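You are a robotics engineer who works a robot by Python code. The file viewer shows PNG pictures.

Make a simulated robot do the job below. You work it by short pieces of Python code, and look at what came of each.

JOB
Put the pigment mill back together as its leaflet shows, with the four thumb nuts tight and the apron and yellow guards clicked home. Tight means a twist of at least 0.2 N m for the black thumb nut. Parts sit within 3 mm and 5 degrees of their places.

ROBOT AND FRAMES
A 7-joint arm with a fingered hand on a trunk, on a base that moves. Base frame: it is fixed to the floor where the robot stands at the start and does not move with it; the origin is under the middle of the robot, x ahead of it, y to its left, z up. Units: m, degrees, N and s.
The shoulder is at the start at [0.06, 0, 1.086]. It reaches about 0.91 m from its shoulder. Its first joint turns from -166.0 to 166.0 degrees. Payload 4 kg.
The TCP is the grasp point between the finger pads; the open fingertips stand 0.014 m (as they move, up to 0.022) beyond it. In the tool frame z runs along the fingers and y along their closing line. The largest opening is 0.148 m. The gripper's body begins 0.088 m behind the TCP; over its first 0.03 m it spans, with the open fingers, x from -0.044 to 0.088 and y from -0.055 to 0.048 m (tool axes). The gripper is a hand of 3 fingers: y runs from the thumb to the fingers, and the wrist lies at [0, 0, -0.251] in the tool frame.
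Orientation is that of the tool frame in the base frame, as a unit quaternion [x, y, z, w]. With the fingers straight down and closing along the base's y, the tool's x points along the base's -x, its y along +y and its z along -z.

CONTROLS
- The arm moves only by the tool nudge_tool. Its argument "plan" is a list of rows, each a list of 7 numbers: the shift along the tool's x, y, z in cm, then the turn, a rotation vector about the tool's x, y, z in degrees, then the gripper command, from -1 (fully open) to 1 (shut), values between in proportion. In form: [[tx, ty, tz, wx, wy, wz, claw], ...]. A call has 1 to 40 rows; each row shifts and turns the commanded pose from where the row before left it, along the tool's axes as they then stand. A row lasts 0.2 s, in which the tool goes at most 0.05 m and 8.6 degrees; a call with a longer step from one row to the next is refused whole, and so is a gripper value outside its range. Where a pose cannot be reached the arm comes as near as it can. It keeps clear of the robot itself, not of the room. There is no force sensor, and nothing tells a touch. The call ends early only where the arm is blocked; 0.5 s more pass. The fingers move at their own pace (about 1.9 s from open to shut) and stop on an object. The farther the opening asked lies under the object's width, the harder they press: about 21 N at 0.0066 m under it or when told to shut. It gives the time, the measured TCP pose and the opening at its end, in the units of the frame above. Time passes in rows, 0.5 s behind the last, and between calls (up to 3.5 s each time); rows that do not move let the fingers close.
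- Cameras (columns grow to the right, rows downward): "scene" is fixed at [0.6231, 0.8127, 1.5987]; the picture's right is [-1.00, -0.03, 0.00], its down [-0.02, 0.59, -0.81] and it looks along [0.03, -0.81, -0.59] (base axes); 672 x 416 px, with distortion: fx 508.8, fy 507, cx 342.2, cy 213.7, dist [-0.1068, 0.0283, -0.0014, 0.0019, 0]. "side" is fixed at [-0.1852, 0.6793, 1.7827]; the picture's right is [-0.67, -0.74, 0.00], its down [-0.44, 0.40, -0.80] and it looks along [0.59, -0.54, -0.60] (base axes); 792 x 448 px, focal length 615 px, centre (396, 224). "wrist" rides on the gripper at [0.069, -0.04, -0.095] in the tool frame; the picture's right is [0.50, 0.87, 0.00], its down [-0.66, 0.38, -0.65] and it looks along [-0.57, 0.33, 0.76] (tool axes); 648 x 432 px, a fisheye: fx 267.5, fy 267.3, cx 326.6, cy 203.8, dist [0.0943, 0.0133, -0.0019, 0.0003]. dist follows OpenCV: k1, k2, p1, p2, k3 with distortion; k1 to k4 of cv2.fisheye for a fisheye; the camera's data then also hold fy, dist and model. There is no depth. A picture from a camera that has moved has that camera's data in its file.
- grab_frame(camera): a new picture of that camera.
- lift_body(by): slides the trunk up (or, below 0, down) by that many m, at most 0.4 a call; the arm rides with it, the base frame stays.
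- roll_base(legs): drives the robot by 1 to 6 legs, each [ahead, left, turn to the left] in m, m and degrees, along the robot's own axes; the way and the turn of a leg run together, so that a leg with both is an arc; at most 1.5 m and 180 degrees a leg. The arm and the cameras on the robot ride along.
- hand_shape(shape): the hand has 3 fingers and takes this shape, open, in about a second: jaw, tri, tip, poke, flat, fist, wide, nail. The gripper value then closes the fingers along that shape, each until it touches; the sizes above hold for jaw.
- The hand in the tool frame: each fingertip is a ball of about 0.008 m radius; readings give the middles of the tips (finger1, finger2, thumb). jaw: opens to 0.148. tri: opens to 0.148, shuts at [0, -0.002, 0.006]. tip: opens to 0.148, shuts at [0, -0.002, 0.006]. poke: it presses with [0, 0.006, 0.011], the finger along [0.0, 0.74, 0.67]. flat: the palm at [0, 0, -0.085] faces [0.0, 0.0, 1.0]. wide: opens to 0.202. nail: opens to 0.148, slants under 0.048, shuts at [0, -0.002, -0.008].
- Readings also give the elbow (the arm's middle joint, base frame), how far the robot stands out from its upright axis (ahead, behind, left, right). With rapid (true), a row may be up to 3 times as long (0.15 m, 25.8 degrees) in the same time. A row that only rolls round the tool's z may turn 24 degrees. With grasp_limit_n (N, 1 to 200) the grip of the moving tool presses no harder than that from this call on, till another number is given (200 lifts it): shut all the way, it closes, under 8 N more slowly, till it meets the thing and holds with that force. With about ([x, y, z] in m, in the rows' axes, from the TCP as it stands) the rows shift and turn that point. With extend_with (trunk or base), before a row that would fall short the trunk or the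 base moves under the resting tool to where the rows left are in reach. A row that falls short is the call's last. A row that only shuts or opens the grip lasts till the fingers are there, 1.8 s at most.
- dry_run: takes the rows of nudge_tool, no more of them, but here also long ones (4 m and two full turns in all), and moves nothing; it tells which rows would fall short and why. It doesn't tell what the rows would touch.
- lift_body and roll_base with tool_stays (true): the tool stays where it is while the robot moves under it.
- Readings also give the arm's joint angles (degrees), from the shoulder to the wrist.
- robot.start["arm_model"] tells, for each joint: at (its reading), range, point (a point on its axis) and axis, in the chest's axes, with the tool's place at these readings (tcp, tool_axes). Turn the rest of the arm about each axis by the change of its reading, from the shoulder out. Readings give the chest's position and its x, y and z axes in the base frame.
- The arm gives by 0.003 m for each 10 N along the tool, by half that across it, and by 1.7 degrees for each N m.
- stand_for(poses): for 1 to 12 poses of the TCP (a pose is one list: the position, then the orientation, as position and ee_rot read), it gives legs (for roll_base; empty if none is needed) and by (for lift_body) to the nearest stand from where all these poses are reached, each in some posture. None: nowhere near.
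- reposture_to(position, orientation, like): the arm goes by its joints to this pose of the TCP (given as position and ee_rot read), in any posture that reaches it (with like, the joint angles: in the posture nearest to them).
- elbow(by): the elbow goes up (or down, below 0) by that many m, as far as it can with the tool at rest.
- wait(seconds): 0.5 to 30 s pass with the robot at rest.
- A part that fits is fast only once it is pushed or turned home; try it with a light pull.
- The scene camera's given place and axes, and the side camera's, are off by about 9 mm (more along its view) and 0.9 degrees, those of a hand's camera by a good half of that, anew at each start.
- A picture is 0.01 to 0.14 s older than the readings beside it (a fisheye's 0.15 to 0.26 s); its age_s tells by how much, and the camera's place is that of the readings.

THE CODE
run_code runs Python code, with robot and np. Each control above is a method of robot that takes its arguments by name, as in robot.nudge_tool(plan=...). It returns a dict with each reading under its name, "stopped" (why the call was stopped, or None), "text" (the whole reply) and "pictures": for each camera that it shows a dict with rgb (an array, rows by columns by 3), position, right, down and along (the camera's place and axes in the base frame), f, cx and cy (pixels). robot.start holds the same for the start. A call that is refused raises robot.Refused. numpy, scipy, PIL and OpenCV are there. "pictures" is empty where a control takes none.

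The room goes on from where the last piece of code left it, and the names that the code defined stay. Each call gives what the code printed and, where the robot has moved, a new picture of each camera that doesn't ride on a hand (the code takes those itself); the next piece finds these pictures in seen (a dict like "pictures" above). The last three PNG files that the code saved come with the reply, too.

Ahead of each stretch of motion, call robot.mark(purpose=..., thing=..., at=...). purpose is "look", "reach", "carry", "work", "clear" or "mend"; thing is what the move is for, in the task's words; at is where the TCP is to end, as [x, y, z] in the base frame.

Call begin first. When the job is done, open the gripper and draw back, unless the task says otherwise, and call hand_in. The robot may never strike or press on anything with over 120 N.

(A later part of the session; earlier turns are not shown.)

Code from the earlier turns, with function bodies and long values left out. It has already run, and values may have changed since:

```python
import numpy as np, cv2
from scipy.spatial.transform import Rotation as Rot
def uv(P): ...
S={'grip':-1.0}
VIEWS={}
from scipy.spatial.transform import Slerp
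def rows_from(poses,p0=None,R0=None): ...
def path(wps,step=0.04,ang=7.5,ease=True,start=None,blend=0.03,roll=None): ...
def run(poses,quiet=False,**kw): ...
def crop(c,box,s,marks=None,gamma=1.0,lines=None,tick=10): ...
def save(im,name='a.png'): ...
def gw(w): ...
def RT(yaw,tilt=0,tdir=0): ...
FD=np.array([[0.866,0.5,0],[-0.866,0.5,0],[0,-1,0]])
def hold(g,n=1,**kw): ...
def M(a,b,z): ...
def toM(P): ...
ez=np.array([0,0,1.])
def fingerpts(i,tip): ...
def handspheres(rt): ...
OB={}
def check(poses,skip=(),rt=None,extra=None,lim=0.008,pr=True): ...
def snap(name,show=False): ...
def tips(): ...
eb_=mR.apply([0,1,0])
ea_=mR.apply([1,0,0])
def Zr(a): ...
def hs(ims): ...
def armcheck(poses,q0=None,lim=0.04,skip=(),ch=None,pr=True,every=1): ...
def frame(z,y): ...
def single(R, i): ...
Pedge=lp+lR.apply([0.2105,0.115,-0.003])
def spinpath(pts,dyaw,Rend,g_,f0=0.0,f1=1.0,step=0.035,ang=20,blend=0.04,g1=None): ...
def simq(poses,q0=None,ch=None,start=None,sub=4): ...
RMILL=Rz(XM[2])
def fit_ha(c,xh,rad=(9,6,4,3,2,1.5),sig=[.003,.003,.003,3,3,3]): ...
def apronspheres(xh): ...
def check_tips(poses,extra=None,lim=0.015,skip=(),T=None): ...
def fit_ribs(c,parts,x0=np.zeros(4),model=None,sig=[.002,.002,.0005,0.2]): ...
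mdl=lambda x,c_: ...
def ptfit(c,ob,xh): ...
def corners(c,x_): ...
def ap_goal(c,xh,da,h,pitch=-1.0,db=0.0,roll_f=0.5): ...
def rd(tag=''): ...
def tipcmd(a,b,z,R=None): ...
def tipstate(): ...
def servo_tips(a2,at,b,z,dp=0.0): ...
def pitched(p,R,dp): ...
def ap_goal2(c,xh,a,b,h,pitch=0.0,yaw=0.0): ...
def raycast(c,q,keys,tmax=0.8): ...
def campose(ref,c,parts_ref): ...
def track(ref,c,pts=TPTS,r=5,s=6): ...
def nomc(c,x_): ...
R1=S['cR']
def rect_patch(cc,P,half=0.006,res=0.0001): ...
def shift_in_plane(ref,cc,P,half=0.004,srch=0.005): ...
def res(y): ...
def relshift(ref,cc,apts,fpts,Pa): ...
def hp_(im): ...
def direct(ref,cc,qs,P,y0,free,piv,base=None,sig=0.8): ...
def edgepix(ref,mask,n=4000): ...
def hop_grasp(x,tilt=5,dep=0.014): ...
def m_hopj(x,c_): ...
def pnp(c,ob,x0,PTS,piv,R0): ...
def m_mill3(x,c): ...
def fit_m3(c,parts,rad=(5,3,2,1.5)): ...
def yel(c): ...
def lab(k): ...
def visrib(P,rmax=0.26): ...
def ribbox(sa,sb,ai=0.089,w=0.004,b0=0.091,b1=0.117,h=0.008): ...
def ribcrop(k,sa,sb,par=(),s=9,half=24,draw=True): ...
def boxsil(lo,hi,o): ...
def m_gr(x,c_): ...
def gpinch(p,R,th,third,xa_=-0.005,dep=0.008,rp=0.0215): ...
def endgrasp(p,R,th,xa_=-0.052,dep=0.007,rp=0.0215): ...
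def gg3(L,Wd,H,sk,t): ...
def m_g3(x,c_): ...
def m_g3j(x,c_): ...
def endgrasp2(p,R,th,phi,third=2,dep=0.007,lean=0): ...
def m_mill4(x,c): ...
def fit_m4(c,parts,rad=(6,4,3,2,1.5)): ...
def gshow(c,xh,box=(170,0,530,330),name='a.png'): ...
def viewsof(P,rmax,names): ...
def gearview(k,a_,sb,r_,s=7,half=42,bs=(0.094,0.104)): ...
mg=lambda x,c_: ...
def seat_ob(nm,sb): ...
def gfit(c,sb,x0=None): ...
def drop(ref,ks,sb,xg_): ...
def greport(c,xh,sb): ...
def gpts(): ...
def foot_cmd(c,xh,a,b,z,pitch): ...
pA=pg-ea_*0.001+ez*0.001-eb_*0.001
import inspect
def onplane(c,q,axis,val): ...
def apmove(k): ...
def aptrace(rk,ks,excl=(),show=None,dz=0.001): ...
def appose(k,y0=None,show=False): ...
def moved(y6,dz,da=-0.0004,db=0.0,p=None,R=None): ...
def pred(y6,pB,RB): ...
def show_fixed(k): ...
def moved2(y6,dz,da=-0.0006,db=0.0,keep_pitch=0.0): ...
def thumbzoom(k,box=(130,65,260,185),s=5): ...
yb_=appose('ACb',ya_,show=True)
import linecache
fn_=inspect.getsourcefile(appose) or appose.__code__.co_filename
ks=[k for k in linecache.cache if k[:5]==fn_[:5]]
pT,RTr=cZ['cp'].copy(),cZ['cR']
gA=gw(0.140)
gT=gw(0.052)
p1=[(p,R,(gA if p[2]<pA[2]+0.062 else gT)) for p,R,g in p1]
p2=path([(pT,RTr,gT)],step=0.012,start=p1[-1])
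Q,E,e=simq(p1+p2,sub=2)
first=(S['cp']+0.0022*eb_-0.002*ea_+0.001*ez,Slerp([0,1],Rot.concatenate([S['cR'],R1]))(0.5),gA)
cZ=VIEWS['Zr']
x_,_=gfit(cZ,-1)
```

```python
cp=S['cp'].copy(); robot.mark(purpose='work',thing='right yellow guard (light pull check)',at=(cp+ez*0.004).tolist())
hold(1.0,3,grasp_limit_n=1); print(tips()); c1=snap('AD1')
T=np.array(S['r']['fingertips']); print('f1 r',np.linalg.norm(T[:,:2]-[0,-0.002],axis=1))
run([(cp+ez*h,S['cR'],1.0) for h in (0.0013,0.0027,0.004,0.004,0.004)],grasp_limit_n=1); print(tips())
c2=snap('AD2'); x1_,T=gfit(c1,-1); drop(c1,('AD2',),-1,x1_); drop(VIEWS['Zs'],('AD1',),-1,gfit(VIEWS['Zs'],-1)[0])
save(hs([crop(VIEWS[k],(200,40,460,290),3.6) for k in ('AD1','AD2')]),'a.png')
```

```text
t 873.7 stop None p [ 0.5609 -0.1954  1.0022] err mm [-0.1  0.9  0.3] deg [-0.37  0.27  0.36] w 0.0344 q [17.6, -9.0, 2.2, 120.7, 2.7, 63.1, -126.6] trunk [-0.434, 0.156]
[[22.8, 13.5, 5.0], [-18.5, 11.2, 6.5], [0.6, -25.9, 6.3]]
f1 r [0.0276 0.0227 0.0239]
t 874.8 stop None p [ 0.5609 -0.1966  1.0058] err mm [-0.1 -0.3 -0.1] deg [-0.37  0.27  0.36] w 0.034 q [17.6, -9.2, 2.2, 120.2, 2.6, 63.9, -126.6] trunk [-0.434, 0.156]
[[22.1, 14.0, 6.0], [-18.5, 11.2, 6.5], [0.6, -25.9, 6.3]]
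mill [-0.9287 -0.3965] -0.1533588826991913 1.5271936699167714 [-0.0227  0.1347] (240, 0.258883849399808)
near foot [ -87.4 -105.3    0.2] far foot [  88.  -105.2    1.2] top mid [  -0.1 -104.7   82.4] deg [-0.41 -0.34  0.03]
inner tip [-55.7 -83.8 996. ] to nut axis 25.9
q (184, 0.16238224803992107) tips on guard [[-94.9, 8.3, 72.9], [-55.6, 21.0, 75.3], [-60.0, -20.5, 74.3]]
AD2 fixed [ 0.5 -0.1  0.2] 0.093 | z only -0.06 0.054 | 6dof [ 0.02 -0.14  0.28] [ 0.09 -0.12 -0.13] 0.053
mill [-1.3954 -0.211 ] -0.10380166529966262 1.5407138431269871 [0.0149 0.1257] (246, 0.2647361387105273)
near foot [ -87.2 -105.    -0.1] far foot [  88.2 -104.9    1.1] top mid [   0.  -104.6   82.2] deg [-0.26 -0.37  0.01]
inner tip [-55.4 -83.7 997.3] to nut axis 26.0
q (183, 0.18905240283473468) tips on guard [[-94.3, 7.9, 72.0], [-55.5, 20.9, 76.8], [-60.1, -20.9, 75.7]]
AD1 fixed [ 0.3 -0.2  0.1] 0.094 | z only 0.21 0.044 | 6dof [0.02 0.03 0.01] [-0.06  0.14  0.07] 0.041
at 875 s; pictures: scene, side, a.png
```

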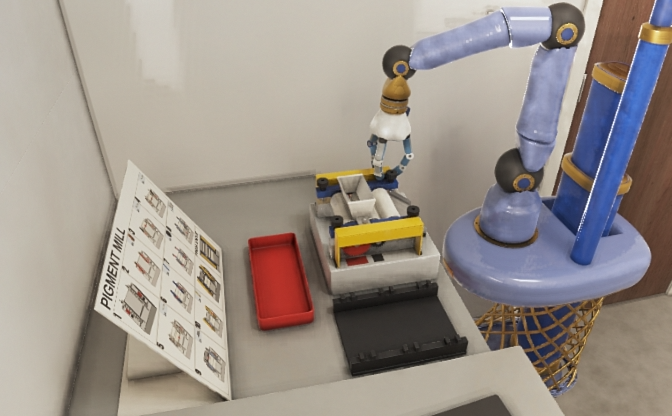

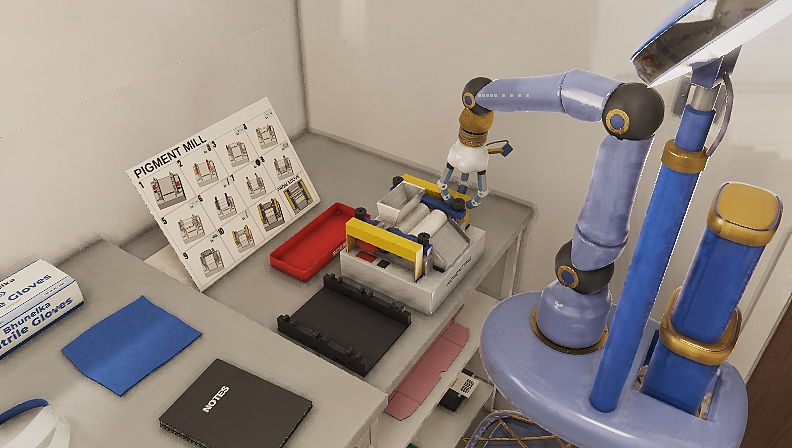

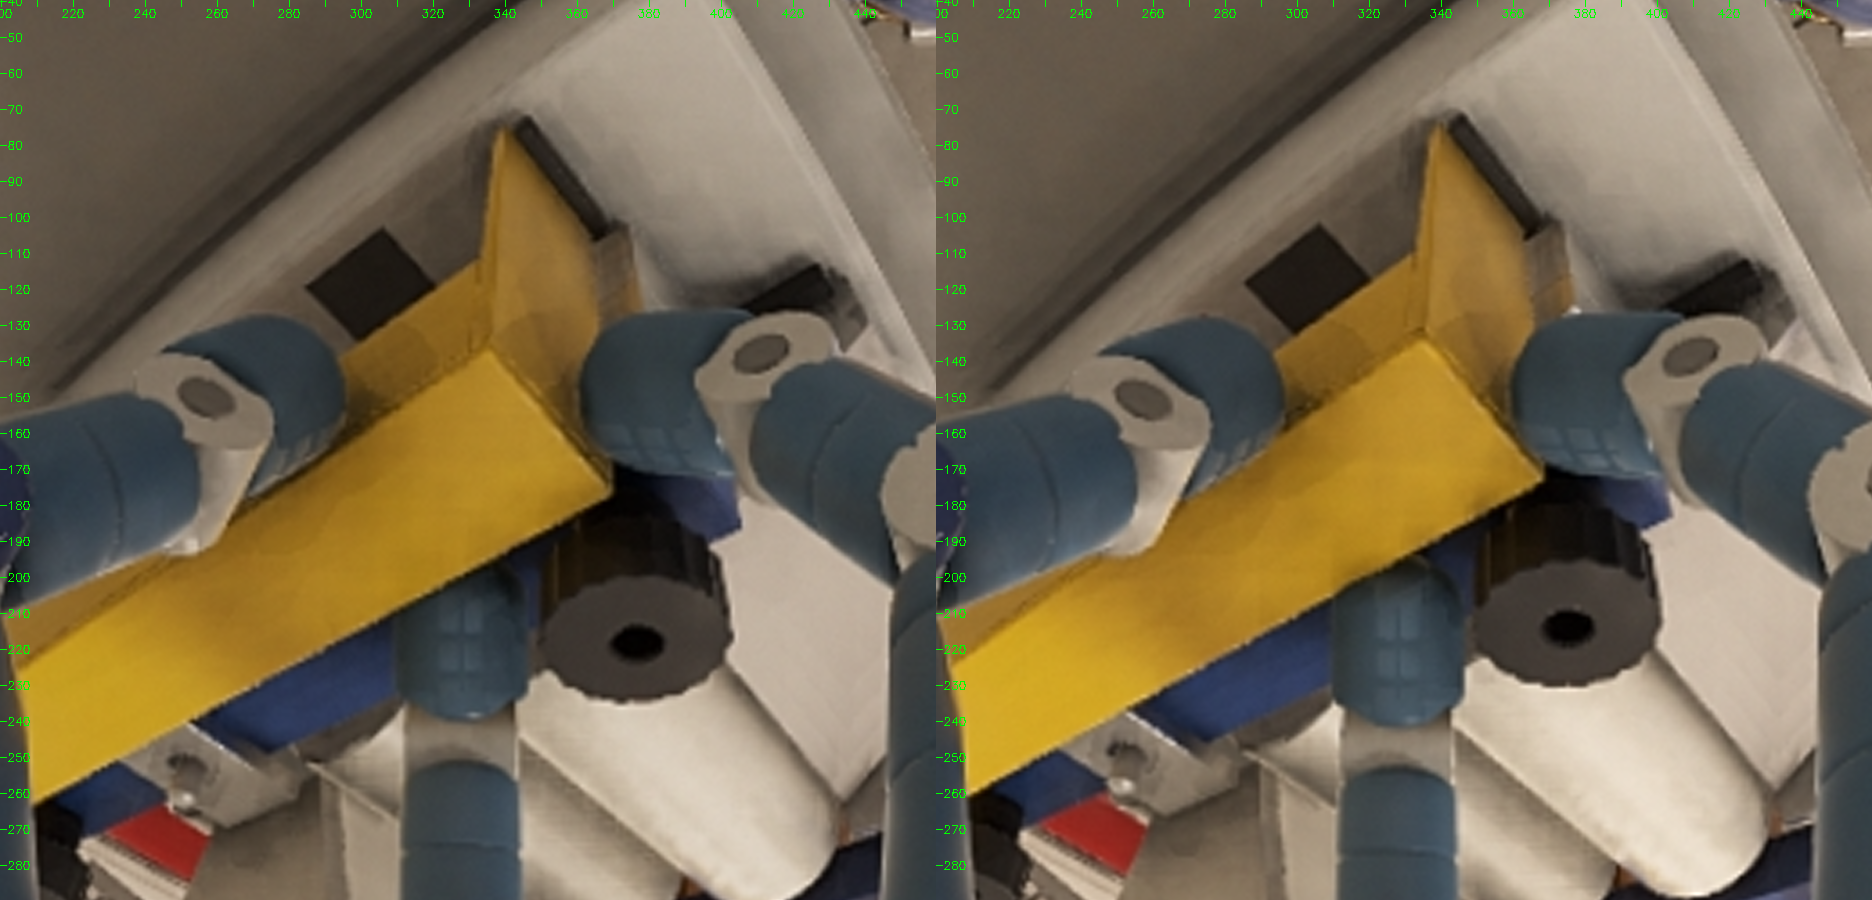

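```python
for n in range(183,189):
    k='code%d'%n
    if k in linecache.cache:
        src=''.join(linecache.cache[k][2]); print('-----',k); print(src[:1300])
for n in ('xl','xl1','xl2','xl3','xl4'):
    if n in globals(): print(n,np.round(globals()[n][:3],4))
print('Pedge',np.round(uv(Pedge),4))
for k in ('Pc','Pd','Pe','Pf','Pg','Ph','Pi'):
    if k in VIEWS: c=VIEWS[k]; print(k,np.round(uv(c['P']),3),np.round(uv(c['P']+c['Rt'].apply(np.array(c['tips']))),3).tolist())
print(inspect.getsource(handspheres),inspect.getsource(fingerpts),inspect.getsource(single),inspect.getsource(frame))
```

```text
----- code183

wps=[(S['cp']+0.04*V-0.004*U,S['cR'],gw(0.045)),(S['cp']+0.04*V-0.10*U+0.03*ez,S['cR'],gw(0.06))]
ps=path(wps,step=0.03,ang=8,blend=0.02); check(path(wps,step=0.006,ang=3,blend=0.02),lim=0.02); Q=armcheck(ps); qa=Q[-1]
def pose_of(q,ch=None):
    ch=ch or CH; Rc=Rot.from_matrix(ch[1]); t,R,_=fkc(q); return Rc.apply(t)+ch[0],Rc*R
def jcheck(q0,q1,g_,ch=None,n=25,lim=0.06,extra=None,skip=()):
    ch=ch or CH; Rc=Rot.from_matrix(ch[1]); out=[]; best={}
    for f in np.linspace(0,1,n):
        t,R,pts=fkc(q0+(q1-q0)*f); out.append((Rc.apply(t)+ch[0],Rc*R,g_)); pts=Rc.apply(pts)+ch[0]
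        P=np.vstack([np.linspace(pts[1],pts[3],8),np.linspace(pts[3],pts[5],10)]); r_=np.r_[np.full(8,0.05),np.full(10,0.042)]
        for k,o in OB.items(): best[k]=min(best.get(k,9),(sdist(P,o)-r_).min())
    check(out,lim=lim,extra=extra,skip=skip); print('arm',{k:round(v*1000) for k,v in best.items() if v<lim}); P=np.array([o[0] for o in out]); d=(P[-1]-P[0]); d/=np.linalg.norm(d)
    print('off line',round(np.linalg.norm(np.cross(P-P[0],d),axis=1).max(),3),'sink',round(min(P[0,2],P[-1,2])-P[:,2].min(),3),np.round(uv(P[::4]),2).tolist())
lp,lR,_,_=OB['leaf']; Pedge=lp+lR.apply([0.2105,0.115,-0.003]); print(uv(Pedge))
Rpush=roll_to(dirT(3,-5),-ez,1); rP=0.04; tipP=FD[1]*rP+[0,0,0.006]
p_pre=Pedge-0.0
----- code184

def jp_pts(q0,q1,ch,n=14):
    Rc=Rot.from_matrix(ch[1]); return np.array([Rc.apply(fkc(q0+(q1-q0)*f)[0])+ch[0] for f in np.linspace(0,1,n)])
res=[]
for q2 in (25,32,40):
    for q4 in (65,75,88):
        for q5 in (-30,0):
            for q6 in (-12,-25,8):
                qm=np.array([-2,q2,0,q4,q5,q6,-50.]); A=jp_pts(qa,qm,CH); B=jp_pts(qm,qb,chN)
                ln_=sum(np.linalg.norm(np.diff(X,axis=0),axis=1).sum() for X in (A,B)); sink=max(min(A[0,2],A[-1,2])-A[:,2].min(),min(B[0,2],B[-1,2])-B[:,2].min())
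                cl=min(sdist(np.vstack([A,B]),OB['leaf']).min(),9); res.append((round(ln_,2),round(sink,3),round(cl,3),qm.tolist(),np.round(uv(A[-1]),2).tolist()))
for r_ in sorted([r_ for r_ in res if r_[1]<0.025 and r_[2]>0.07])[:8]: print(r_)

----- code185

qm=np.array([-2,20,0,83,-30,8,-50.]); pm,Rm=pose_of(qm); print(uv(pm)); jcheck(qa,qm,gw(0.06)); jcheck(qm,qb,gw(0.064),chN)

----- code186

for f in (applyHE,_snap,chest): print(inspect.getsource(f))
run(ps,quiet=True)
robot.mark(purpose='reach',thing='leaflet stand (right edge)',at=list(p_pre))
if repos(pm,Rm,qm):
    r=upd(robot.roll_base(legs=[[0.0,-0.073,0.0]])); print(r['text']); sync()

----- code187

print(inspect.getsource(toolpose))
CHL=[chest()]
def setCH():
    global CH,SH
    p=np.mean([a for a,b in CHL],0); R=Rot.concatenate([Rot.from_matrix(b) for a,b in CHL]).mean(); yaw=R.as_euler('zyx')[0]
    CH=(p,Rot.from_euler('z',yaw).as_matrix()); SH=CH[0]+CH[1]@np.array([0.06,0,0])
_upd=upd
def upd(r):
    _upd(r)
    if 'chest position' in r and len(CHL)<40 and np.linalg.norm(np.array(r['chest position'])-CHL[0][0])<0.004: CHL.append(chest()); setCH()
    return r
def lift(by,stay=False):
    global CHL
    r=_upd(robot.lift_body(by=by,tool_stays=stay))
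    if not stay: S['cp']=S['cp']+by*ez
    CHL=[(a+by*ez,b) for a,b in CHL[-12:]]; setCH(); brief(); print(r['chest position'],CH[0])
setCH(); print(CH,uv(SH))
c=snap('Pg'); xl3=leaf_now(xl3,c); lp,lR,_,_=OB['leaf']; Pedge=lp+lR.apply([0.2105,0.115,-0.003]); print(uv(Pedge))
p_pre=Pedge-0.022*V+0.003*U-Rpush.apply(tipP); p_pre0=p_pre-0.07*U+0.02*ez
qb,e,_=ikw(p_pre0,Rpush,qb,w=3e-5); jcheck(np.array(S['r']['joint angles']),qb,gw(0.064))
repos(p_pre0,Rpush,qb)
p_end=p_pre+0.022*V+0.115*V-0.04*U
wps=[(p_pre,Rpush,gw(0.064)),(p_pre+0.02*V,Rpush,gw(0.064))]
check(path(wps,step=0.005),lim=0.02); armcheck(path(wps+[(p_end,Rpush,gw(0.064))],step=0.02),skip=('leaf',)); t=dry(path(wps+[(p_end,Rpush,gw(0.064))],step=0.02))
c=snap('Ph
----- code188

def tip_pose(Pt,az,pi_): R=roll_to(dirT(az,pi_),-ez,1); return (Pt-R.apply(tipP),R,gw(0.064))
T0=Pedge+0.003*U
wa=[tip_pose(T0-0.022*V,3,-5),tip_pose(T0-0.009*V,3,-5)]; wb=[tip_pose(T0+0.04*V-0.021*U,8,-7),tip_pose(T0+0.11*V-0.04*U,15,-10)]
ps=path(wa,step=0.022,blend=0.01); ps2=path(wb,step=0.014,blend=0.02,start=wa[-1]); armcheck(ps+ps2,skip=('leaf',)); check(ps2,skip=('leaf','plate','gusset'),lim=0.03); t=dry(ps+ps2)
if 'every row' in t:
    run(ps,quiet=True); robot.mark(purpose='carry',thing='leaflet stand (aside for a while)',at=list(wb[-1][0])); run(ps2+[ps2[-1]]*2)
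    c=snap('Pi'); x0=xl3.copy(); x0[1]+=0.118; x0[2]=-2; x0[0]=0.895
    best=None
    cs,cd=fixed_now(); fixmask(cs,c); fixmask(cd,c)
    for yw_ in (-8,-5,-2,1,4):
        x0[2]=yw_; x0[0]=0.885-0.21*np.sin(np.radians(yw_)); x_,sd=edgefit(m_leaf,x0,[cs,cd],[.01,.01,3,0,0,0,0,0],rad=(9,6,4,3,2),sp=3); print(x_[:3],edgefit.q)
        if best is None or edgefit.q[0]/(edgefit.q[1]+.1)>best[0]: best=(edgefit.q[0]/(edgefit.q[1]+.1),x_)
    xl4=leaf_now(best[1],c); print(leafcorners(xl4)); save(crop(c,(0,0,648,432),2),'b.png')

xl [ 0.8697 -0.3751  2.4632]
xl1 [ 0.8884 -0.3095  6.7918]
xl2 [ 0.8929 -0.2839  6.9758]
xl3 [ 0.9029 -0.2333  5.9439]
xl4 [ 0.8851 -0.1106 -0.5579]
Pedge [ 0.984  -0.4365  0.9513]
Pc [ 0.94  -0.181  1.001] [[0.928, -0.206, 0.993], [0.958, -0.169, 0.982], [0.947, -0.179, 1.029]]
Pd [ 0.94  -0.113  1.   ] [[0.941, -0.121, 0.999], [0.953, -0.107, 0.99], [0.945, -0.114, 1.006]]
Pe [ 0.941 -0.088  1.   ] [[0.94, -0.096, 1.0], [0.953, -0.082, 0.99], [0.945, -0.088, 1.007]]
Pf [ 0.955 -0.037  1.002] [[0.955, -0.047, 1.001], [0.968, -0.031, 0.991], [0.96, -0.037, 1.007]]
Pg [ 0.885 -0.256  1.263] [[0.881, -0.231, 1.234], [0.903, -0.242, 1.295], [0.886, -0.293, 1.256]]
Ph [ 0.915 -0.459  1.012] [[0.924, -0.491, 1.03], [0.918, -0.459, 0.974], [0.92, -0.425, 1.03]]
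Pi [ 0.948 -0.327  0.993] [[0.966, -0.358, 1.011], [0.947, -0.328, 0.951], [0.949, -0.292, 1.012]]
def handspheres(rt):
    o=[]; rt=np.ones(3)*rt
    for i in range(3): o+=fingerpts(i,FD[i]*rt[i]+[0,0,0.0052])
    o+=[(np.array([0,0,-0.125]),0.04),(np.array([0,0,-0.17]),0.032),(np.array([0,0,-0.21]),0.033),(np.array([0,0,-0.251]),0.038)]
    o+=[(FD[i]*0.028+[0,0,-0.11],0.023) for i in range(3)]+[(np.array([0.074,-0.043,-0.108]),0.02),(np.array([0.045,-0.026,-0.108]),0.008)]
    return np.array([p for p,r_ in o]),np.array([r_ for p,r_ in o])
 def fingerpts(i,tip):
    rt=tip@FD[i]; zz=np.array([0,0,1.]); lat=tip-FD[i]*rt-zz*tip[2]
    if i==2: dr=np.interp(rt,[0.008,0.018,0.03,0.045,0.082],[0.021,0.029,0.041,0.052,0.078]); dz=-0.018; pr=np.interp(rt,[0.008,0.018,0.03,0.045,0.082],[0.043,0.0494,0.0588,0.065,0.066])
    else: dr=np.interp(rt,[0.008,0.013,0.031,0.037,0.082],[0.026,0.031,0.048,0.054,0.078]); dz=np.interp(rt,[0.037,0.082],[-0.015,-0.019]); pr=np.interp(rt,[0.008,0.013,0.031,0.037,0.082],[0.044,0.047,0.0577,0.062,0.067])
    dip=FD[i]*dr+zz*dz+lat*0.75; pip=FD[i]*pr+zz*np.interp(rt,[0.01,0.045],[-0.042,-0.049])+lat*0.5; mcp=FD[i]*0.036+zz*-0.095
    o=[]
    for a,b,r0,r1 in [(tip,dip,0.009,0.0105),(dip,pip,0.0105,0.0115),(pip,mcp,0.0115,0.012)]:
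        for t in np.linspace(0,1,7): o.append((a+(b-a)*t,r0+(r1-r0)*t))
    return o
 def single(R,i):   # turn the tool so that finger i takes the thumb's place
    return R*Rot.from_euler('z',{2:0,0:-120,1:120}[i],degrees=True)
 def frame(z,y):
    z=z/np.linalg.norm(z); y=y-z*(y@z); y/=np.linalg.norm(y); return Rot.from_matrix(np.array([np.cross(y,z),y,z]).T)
at 875 s; pictures: none, as the robot has not moved
```

```python
cY=VIEWS['Yr']; pY,RY=cY['cp'].copy(),cY['cR']; cp,cR=S['cp'].copy(),S['cR']
dy=np.degrees((RY*cR.inv()).as_rotvec()); print(np.round(dy,1),np.round(cY['q']))
S0=S['cp']; S['cp']=cp+0.006*ez
ps=spinpath([cp+ez*0.052-ea_*0.004,pY+ez*0.056-ea_*0.004,pY+ez*0.027],dy[2],RY,gT,f0=0.12,f1=0.9,ang=7.5,blend=0.04,step=0.03); S['cp']=S0
ps=[(cp+0.006*ez,cR,gT)]+ps; p2=path([(pY,RY,gT)],step=0.012,start=ps[-1])
rw=np.array(rows_from(ps+p2)); print(len(rw),np.linalg.norm(rw[:,3:6],axis=1).max())
check(ps+p2,lim=0.012); Q,E,e=simq(ps+p2,sub=2); print(e,E[:,1].min(),np.round(Q[-1])); armcheck(ps+p2)
```

```text
[  10.     3.5 -102.8] [-14.  -6.  10. 118.  -2.  63.  17.]
22 7.375919685699707
clearance mm {'barLs': (3.8, 21), 'NFR': (8.6, 1), 'NFL': (7.8, 20), 'gL': (5.5, 21), 'gL_a': (7.5, 20), 'gR': (7.3, 0), 'gR_a': (7.4, 0)}
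1.0513196913568516e-06 -0.25727068108100776 [ 21.  -9.  41. 118.   4.  62.  11.]
arm clearance {} ik err mm 0.0 q end [ 22.  -9.  41. 118.   4.  62.  11.]
at 875 s; pictures: none, as the robot has not moved
```

```python
robot.mark(purpose='clear',thing='right yellow guard',at=(cp+0.05*ez).tolist())
run([(cp,cR,gT),(cp,cR,gT)],grasp_limit_n=1,quiet=True); print(tips()); c=snap('AD3'); x_,_=gfit(VIEWS['AD0'],-1); drop(VIEWS['AD0'],['AD3'],-1,x_)
robot.mark(purpose='reach',thing='left yellow guard (light pull check)',at=pY.tolist())
run(ps+p2+[p2[-1]]*3,grasp_limit_n=200); print(tips())
c0=snap('AE0'); x_,_=gfit(cY,1); drop(cY,['AE0'],1,x_)
save(hs([crop(VIEWS[k],(200,40,460,290),3.6) for k in ('Yr','AE0')]),'a.png')
```

```text
[[28.8, 17.6, 6.8], [-29.7, 16.4, 6.5], [0.5, -33.8, 6.1]]
mill [-0.8559 -0.0608] -0.17111295940062077 1.9797765669484837 [0.0149 0.0522] (237, 0.21901255141919773)
near foot [ -87.6 -105.6    0.5] far foot [  87.8 -105.6    1.4] top mid [  -0.3 -104.8   82.7] deg [-0.54 -0.29  0.02]
inner tip [-48.  -75.  995.8] to nut axis 32.0
q (240, 0.188036941555826) tips on guard [[-101.5, 8.5, 70.9], [-47.8, 29.9, 74.8], [-55.8, -27.7, 73.8]]
AD3 fixed [ 0.6 -0.2 -0.4] 0.129 | z only 0.21 0.056 | 6dof [-0.07 -0.11  0.08] [-0.16  0.08  0.04] 0.055
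t 881.5 stop None p [0.5074 0.0011 1.0045] err mm [-1.1  0.8  1. ] deg [-0.07  0.45  0.25] w 0.05 q [20.6, -8.3, 40.5, 117.6, 4.1, 63.1, 11.5] trunk [-0.434, 0.156]
[[28.8, 17.6, 6.8], [-29.7, 16.4, 6.5], [0.5, -33.8, 6.1]]
mill [-0.2294  1.5708] 0.007046071901476214 2.314829101111697 [0.0132 0.1246] (250, 0.23117010698683968)
near foot [-87.6 104.3   0.3] far foot [ 87.8 106.1   1.7] top mid [ -0.5 105.7  82.7] deg [-0.33 -0.45  0.6 ]
inner tip [-49.6  73.7 998.2] to nut axis 30.4
q (248, 0.1263487821773751) tips on guard [[-56.4, 27.5, 76.7], [-49.5, -31.4, 76.9], [-103.0, -7.4, 72.3]]
AE0 fixed [-0.6 -0.7  0.5] 0.079 | z only -0.02 0.038 | 6dof [ 0.04  0.05 -0.07] [ 0.09 -0.03 -0.01] 0.038
at 882 s; pictures: scene, side, a.png
```

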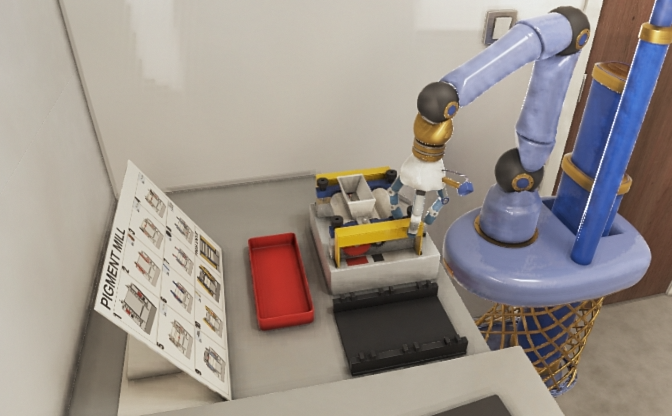

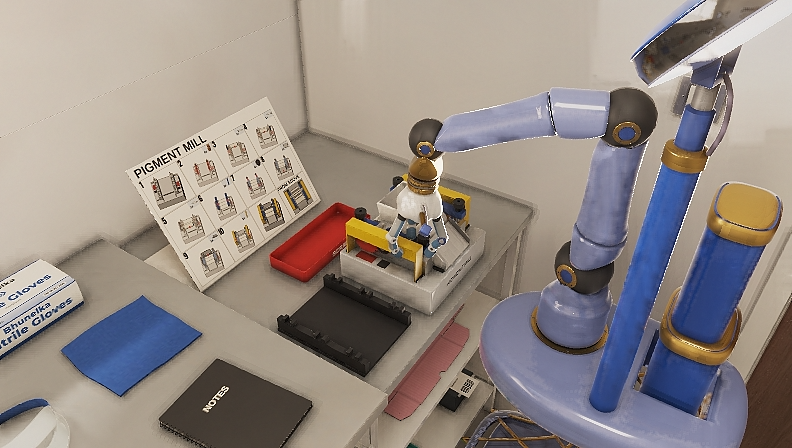

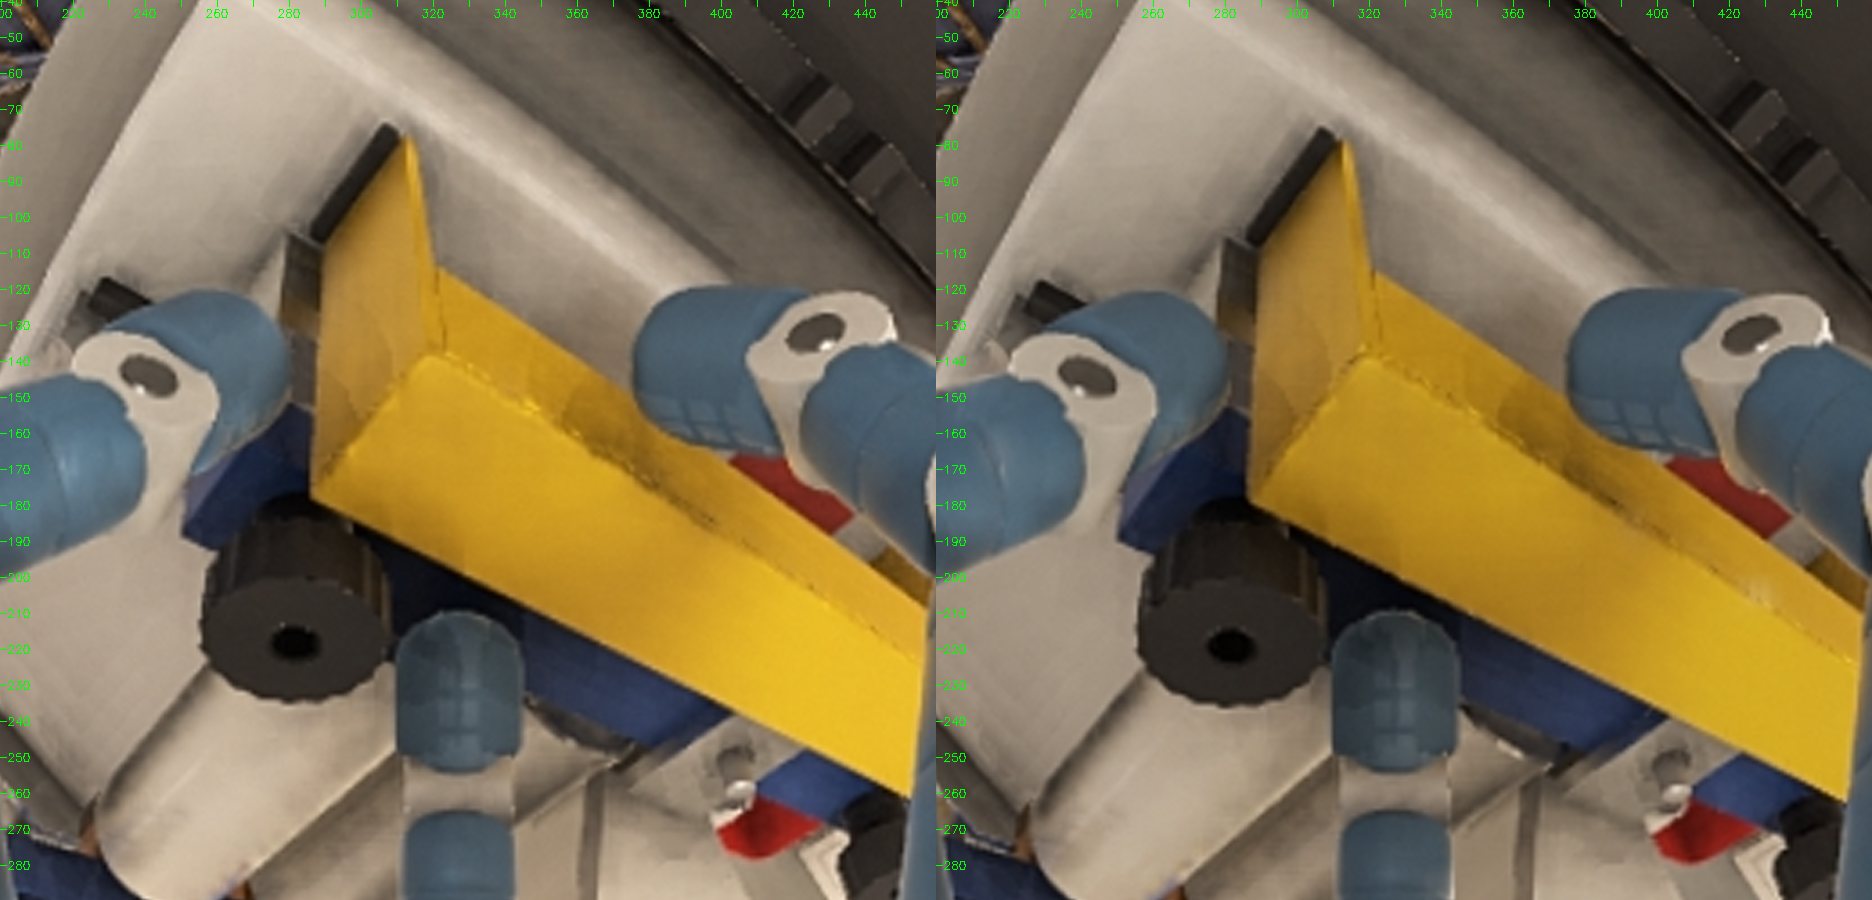

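```python
cp,cR=S['cp'].copy(),S['cR']; robot.mark(purpose='work',thing='left yellow guard (light pull check)',at=(cp+ez*0.004).tolist())
hold(1.0,3,grasp_limit_n=1); print(tips()); c1=snap('AE1')
run([(cp+ez*h,cR,1.0) for h in (0.0015,0.003,0.0045,0.0045,0.0045)],grasp_limit_n=1); print(tips())
c2=snap('AE2'); x1_,T=gfit(c1,1); drop(c1,('AE2',),1,x1_); drop(VIEWS['Ys'],('AE1',),1,gfit(VIEWS['Ys'],1)[0])
save(hs([crop(VIEWS[k],(200,40,460,290),3.6) for k in ('AE1','AE2')]),'a.png')
```

```text
t 882.9 stop None p [0.5069 0.001  1.0046] err mm [-1.6  0.7  1.1] deg [-0.23  0.42  0.24] w 0.0286 q [20.6, -8.3, 40.5, 117.7, 4.1, 63.2, 11.5] trunk [-0.434, 0.156]
[[21.0, 12.7, 5.6], [-19.7, 10.7, 5.8], [-0.3, -23.1, 6.7]]
t 884.0 stop None p [0.5088 0.001  1.0076] err mm [ 0.3  0.7 -0.4] deg [-0.23  0.42  0.24] w 0.0283 q [20.6, -8.4, 40.3, 117.0, 4.2, 63.9, 11.4] trunk [-0.434, 0.156]
[[21.0, 12.7, 5.6], [-19.7, 10.7, 5.8], [-0.3, -21.4, 6.7]]
mill [-1.3724  0.8861] 0.029394921641468286 2.547942632707172 [0.0597 0.1597] (242, 0.22220709384732507)
near foot [-87.5 104.2   0.2] far foot [ 87.9 105.5   0.9] top mid [ -0.1 105.7  82.2] deg [-0.58 -0.25  0.43]
inner tip [-57.7  83.5 997.4] to nut axis 23.9
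q (172, 0.15915317879406482) tips on guard [[-60.8, 19.0, 76.8], [-57.8, -21.7, 76.3], [-93.4, -6.5, 72.1]]
AE2 fixed [ 1.1 -0.3 -0.9] 0.115 | z only 2.77 0.136 | 6dof [-0.47  0.19  0.12] [ 1.19  2.04 -0.47] 0.083
mill [-0.6551  2.2942] -0.08512637552614988 3.0495256892131484 [0.081  0.0357] (248, 0.2314944354919057)
near foot [-87.6 103.3   0.1] far foot [ 87.8 105.3   0.4] top mid [ -0.  105.   81.9] deg [-0.53 -0.11  0.68]
inner tip [-56.8  82.3 996.6] to nut axis 24.4
q (168, 0.1656962071452167) tips on guard [[-61.1, 18.5, 75.2], [-57.0, -22.0, 75.7], [-93.7, -6.0, 72.3]]
AE1 fixed [-0.8 -0.8 -0. ] 0.085 | z only -0.03 0.043 | 6dof [ 0.04 -0.12 -0.48] [ 0.21  0.04 -0.11] 0.04
at 884 s; pictures: scene, side, a.png
```

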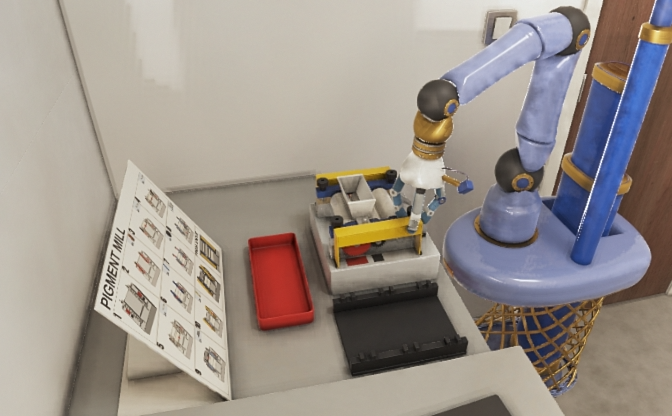

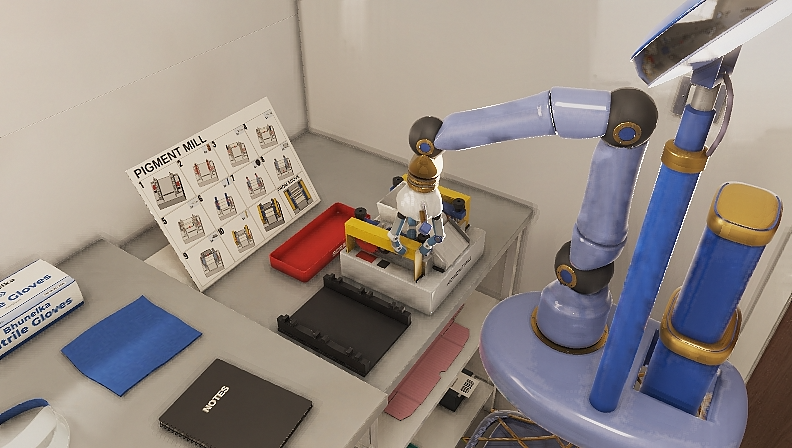

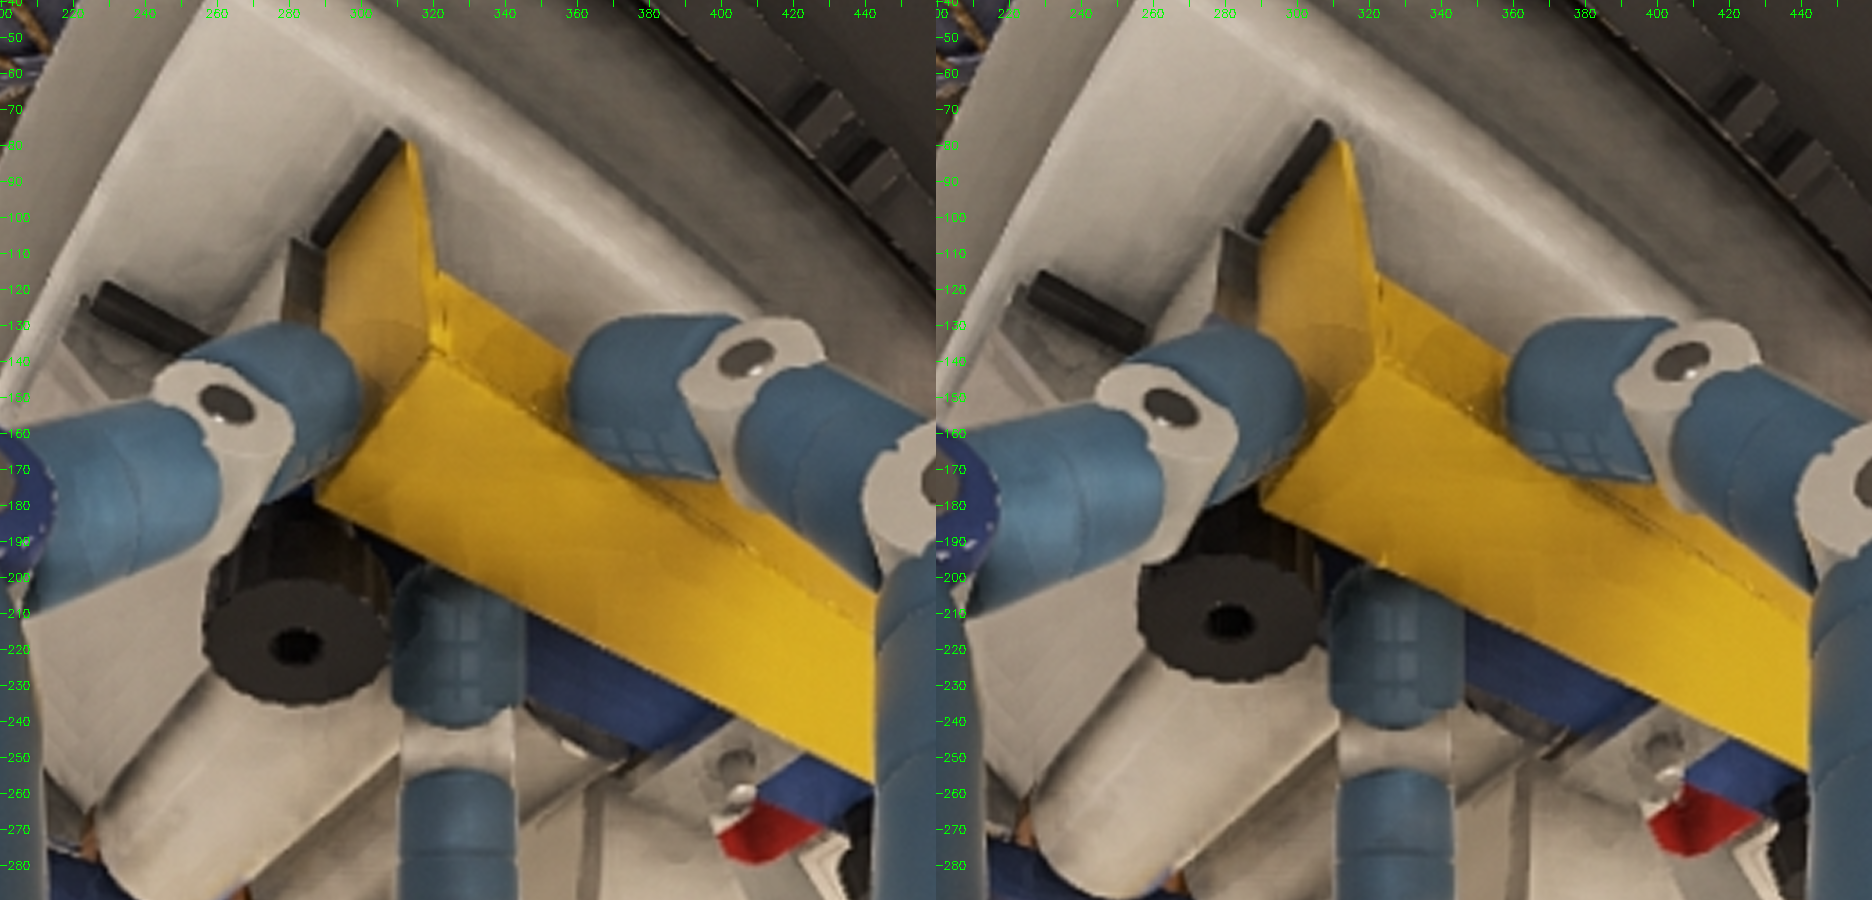

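```python
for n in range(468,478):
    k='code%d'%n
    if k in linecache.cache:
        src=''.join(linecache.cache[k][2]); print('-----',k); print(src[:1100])
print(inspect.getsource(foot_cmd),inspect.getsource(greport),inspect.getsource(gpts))
print({k:(np.round(toM(OB[k][0]),4),np.round(OB[k][2],4),np.round(OB[k][3],4)) for k in ('gL','gL_a','gL_b')})
```

```text
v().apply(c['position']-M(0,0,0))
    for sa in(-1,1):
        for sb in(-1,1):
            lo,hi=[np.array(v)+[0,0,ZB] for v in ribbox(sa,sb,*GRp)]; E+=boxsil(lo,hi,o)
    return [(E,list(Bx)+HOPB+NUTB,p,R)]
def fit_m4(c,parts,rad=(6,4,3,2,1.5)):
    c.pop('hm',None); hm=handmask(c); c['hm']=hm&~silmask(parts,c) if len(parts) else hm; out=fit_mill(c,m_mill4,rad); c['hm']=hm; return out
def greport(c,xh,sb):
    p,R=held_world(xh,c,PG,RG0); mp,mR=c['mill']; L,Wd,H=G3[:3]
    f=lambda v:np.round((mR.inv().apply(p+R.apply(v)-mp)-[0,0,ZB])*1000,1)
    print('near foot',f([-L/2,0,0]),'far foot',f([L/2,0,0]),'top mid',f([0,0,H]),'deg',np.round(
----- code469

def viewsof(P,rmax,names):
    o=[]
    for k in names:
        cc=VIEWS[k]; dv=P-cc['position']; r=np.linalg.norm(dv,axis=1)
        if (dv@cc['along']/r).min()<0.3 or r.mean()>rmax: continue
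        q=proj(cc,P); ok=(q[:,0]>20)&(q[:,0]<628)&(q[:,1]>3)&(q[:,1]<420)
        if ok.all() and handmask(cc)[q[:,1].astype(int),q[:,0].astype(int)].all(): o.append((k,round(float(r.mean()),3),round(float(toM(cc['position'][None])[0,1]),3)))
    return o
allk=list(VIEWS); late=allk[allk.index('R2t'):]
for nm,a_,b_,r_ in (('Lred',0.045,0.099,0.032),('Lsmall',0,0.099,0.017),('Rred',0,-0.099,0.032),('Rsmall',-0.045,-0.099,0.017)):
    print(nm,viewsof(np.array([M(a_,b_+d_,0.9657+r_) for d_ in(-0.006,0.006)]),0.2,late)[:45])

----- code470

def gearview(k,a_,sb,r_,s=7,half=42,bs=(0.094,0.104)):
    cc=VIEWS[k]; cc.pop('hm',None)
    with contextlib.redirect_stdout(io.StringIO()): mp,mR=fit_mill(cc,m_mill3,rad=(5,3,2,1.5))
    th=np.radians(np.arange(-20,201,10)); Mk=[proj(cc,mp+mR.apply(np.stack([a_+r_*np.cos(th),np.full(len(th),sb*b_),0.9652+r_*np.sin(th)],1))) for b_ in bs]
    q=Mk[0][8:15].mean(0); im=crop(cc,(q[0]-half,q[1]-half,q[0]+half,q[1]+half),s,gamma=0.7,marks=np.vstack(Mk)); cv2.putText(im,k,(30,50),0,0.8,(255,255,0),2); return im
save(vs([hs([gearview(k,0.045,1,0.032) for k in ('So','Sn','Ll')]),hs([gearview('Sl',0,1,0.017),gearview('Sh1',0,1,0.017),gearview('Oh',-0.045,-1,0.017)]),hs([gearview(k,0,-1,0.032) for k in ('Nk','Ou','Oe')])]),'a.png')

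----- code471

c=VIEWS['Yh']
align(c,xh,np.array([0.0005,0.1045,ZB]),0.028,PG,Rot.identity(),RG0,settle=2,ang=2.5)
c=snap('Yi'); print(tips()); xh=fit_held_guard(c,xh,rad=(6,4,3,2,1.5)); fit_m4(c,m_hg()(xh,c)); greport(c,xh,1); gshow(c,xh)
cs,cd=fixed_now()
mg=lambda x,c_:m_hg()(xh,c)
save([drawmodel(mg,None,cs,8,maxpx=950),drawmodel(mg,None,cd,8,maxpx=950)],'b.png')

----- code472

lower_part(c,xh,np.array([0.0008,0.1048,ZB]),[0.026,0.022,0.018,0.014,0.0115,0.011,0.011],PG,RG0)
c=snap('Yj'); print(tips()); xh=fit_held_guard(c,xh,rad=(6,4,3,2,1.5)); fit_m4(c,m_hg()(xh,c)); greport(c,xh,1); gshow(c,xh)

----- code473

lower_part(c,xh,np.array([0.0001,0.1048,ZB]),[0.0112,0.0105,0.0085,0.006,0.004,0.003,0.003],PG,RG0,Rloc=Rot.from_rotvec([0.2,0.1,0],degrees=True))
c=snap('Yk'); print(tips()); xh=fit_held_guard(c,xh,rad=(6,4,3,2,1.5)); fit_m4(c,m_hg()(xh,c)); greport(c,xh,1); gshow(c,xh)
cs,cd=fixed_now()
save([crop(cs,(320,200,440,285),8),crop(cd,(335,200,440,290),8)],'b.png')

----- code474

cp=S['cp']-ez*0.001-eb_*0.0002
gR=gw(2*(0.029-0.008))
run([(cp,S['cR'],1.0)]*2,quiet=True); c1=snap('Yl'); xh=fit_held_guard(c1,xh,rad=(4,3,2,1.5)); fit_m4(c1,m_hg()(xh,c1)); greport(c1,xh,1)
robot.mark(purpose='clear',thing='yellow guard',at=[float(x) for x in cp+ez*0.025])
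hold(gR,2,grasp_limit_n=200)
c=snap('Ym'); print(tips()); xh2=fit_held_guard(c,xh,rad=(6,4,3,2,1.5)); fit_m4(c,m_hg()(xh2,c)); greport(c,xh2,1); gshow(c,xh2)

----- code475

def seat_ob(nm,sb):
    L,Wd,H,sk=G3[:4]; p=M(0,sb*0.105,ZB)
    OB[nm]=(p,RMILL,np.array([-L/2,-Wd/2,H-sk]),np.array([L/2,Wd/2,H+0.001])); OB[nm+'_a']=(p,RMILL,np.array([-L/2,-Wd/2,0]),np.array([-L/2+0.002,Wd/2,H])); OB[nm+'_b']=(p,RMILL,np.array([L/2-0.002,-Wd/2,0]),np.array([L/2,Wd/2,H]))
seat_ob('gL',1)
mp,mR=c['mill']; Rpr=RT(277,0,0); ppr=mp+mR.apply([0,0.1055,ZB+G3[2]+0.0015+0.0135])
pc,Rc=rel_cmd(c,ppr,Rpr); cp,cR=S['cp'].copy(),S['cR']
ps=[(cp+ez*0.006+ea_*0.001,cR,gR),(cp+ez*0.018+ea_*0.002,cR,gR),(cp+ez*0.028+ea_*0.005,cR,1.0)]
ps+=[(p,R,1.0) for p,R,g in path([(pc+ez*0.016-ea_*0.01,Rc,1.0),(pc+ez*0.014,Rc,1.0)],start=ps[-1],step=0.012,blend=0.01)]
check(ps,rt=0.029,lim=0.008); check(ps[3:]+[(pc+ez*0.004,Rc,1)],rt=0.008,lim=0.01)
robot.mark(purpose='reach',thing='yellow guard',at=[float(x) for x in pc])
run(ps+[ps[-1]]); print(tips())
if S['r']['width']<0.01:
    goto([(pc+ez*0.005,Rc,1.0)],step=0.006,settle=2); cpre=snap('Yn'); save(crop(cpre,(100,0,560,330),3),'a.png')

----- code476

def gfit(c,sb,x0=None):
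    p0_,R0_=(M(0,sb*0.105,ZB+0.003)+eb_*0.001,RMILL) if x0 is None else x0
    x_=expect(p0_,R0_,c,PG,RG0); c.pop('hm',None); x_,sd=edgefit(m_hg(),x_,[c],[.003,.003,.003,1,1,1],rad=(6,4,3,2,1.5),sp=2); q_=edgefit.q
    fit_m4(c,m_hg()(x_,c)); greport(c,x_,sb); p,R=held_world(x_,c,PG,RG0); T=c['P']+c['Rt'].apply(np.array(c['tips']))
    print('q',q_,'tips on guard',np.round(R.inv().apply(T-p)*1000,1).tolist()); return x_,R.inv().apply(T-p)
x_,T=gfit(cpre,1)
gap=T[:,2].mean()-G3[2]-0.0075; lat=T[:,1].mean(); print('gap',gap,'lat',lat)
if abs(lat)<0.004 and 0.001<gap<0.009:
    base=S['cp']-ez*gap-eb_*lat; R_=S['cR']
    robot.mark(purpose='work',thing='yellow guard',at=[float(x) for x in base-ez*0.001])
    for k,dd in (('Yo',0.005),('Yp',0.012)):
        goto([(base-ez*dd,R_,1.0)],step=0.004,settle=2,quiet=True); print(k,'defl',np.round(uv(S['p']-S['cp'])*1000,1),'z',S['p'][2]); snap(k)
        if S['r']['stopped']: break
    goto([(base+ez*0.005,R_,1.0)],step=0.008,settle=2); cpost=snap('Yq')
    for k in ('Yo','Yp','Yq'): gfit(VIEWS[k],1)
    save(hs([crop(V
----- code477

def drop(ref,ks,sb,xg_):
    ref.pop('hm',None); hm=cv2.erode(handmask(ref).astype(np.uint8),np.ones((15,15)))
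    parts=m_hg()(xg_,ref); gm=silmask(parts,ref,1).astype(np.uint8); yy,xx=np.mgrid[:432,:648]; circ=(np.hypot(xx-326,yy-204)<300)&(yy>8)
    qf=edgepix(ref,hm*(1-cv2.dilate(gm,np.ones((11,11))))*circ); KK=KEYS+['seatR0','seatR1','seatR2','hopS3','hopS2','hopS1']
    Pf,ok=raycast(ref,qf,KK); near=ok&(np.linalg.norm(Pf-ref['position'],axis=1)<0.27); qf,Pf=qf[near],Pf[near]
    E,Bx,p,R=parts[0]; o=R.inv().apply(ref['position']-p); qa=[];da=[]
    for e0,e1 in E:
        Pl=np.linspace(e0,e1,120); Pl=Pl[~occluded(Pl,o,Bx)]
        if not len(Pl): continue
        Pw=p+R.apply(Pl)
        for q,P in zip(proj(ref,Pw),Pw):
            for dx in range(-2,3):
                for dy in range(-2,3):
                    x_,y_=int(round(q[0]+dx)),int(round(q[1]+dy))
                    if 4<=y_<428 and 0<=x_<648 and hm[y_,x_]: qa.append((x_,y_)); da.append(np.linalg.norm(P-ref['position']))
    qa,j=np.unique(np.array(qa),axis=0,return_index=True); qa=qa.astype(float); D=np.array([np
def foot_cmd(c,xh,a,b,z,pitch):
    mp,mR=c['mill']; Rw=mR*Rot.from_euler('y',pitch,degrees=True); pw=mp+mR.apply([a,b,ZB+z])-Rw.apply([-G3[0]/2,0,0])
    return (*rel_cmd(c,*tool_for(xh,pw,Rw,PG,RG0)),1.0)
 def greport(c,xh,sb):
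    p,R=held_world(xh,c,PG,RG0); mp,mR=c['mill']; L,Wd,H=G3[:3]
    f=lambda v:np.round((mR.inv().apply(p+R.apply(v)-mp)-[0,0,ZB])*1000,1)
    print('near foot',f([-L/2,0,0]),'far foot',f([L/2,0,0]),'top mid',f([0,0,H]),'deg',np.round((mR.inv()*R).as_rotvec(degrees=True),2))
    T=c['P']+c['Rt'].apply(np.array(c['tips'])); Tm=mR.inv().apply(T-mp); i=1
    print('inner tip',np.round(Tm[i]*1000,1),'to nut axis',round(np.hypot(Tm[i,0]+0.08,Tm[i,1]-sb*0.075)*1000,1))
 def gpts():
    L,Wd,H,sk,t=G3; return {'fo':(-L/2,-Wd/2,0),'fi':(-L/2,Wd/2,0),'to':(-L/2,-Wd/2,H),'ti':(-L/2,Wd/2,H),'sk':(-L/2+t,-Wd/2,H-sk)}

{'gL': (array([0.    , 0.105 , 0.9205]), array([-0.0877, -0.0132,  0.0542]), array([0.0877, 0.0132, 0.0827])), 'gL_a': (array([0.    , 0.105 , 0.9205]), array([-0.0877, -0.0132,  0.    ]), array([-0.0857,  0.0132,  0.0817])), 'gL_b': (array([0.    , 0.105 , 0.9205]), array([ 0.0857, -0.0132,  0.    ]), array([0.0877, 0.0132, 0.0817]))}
at 884 s; pictures: none, as the robot has not moved
```

```python
print({k:(np.round(toM(OB[k][0]),4),np.round(OB[k][2],4),np.round(OB[k][3],4)) for k in ('barLs','pinL','hopS3','hopSear','NFL')})
cp,cR=S['cp'].copy(),S['cR']
for yaw in (240,245,250,255):
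    R=RT(yaw,0,0); print(yaw,np.round(RMILL.inv().apply(R.apply(FD)),2).tolist())
print(np.round(RMILL.inv().apply(cR.apply(FD)),2).tolist())
Rm=RT(250,0,0); d=RMILL.inv().apply(Rm.apply(FD[1])); Rm=Zr(-90-np.degrees(np.arctan2(d[1],d[0])))*Rm
gM=gw(2*(0.036-0.008))
for a_ in (0,-0.004,-0.008,-0.012):
    pm=M(a_,0.105+0.007,1.0035); print(a_); check([(pm,Rm,gM)],lim=0.012); check([(pm,Rm,gM)],rt=0.027,lim=0.012)
```

```text
{'barLs': (array([0.   , 0.075, 0.   ]), array([-0.0945, -0.011 ,  0.9727]), array([0.0945, 0.011 , 0.9877])), 'pinL': (array([0.   , 0.075, 0.   ]), array([ 0.0195, -0.003 ,  0.9877]), array([0.0255, 0.003 , 1.0017])), 'hopS3': (array([ 0.0225, -0.    ,  0.987 ]), array([-0.0288, -0.054 ,  0.0325]), array([0.0288, 0.054 , 0.0433])), 'hopSear': (array([ 0.0225, -0.    ,  0.9874]), array([-0.012, -0.087,  0.   ]), array([0.012, 0.087, 0.006])), 'NFL': (array([-0.08  ,  0.075 ,  1.0002]), np.float64(0.013), np.float64(0.0125))}
240 [[0.86, 0.51, 0.0], [0.01, -1.0, 0.0], [-0.87, 0.49, 0.0]]
245 [[0.81, 0.58, 0.0], [0.1, -1.0, 0.0], [-0.91, 0.41, 0.0]]
250 [[0.76, 0.65, 0.0], [0.18, -0.98, 0.0], [-0.94, 0.33, 0.0]]
255 [[0.7, 0.71, 0.0], [0.27, -0.96, 0.0], [-0.97, 0.25, 0.0]]
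[[0.38, 0.92, 0.05], [0.6, -0.8, 0.06], [-0.99, -0.13, -0.11]]
0
clearance mm {'barLs': (1.6, 0), 'pinL': (10.3, 0), 'hopS0': (7.7, 0), 'hopS1': (-0.1, 0), 'hopS2': (-5.5, 0), 'hopS3': (-8.6, 0), 'hopSear': (2.6, 0), 'gL': (2.8, 0)}
clearance mm {'seatR1_g1': (9.9, 0), 'barLs': (1.6, 0), 'pinL': (10.3, 0), 'hopS1': (6.4, 0), 'hopS2': (1.9, 0), 'hopS3': (-2.1, 0), 'hopSear': (2.6, 0), 'gL': (-2.2, 0)}
-0.004
clearance mm {'barLs': (1.6, 0), 'hopS0': (8.8, 0), 'hopS1': (0.7, 0), 'hopS2': (-5.4, 0), 'hopS3': (-8.6, 0), 'hopSear': (6.3, 0), 'gL': (2.8, 0)}
clearance mm {'seatR1_g1': (10.1, 0), 'barLs': (1.6, 0), 'hopS1': (6.9, 0), 'hopS2': (2.0, 0), 'hopS3': (-2.1, 0), 'hopSear': (6.3, 0), 'gL': (-2.2, 0)}
-0.008
clearance mm {'barLs': (1.6, 0), 'hopS0': (10.7, 0), 'hopS1': (2.7, 0), 'hopS2': (-3.6, 0), 'hopS3': (-8.1, 0), 'hopSear': (10.1, 0), 'gL': (2.8, 0)}
clearance mm {'seatR1_g1': (10.7, 0), 'barLs': (1.6, 0), 'hopS1': (8.2, 0), 'hopS2': (2.8, 0), 'hopS3': (-1.9, 0), 'hopSear': (10.1, 0), 'gL': (-2.2, 0)}
-0.012
clearance mm {'barLs': (1.6, 0), 'hopS1': (5.4, 0), 'hopS2': (-0.4, 0), 'hopS3': (-4.8, 0), 'gL': (2.8, 0)}
clearance mm {'seatR1_g1': (11.7, 0), 'barLs': (1.6, 0), 'hopS1': (10.2, 0), 'hopS2': (4.7, 0), 'hopS3': (-0.4, 0), 'gL': (-2.2, 0)}
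at 884 s; pictures: none, as the robot has not moved
```

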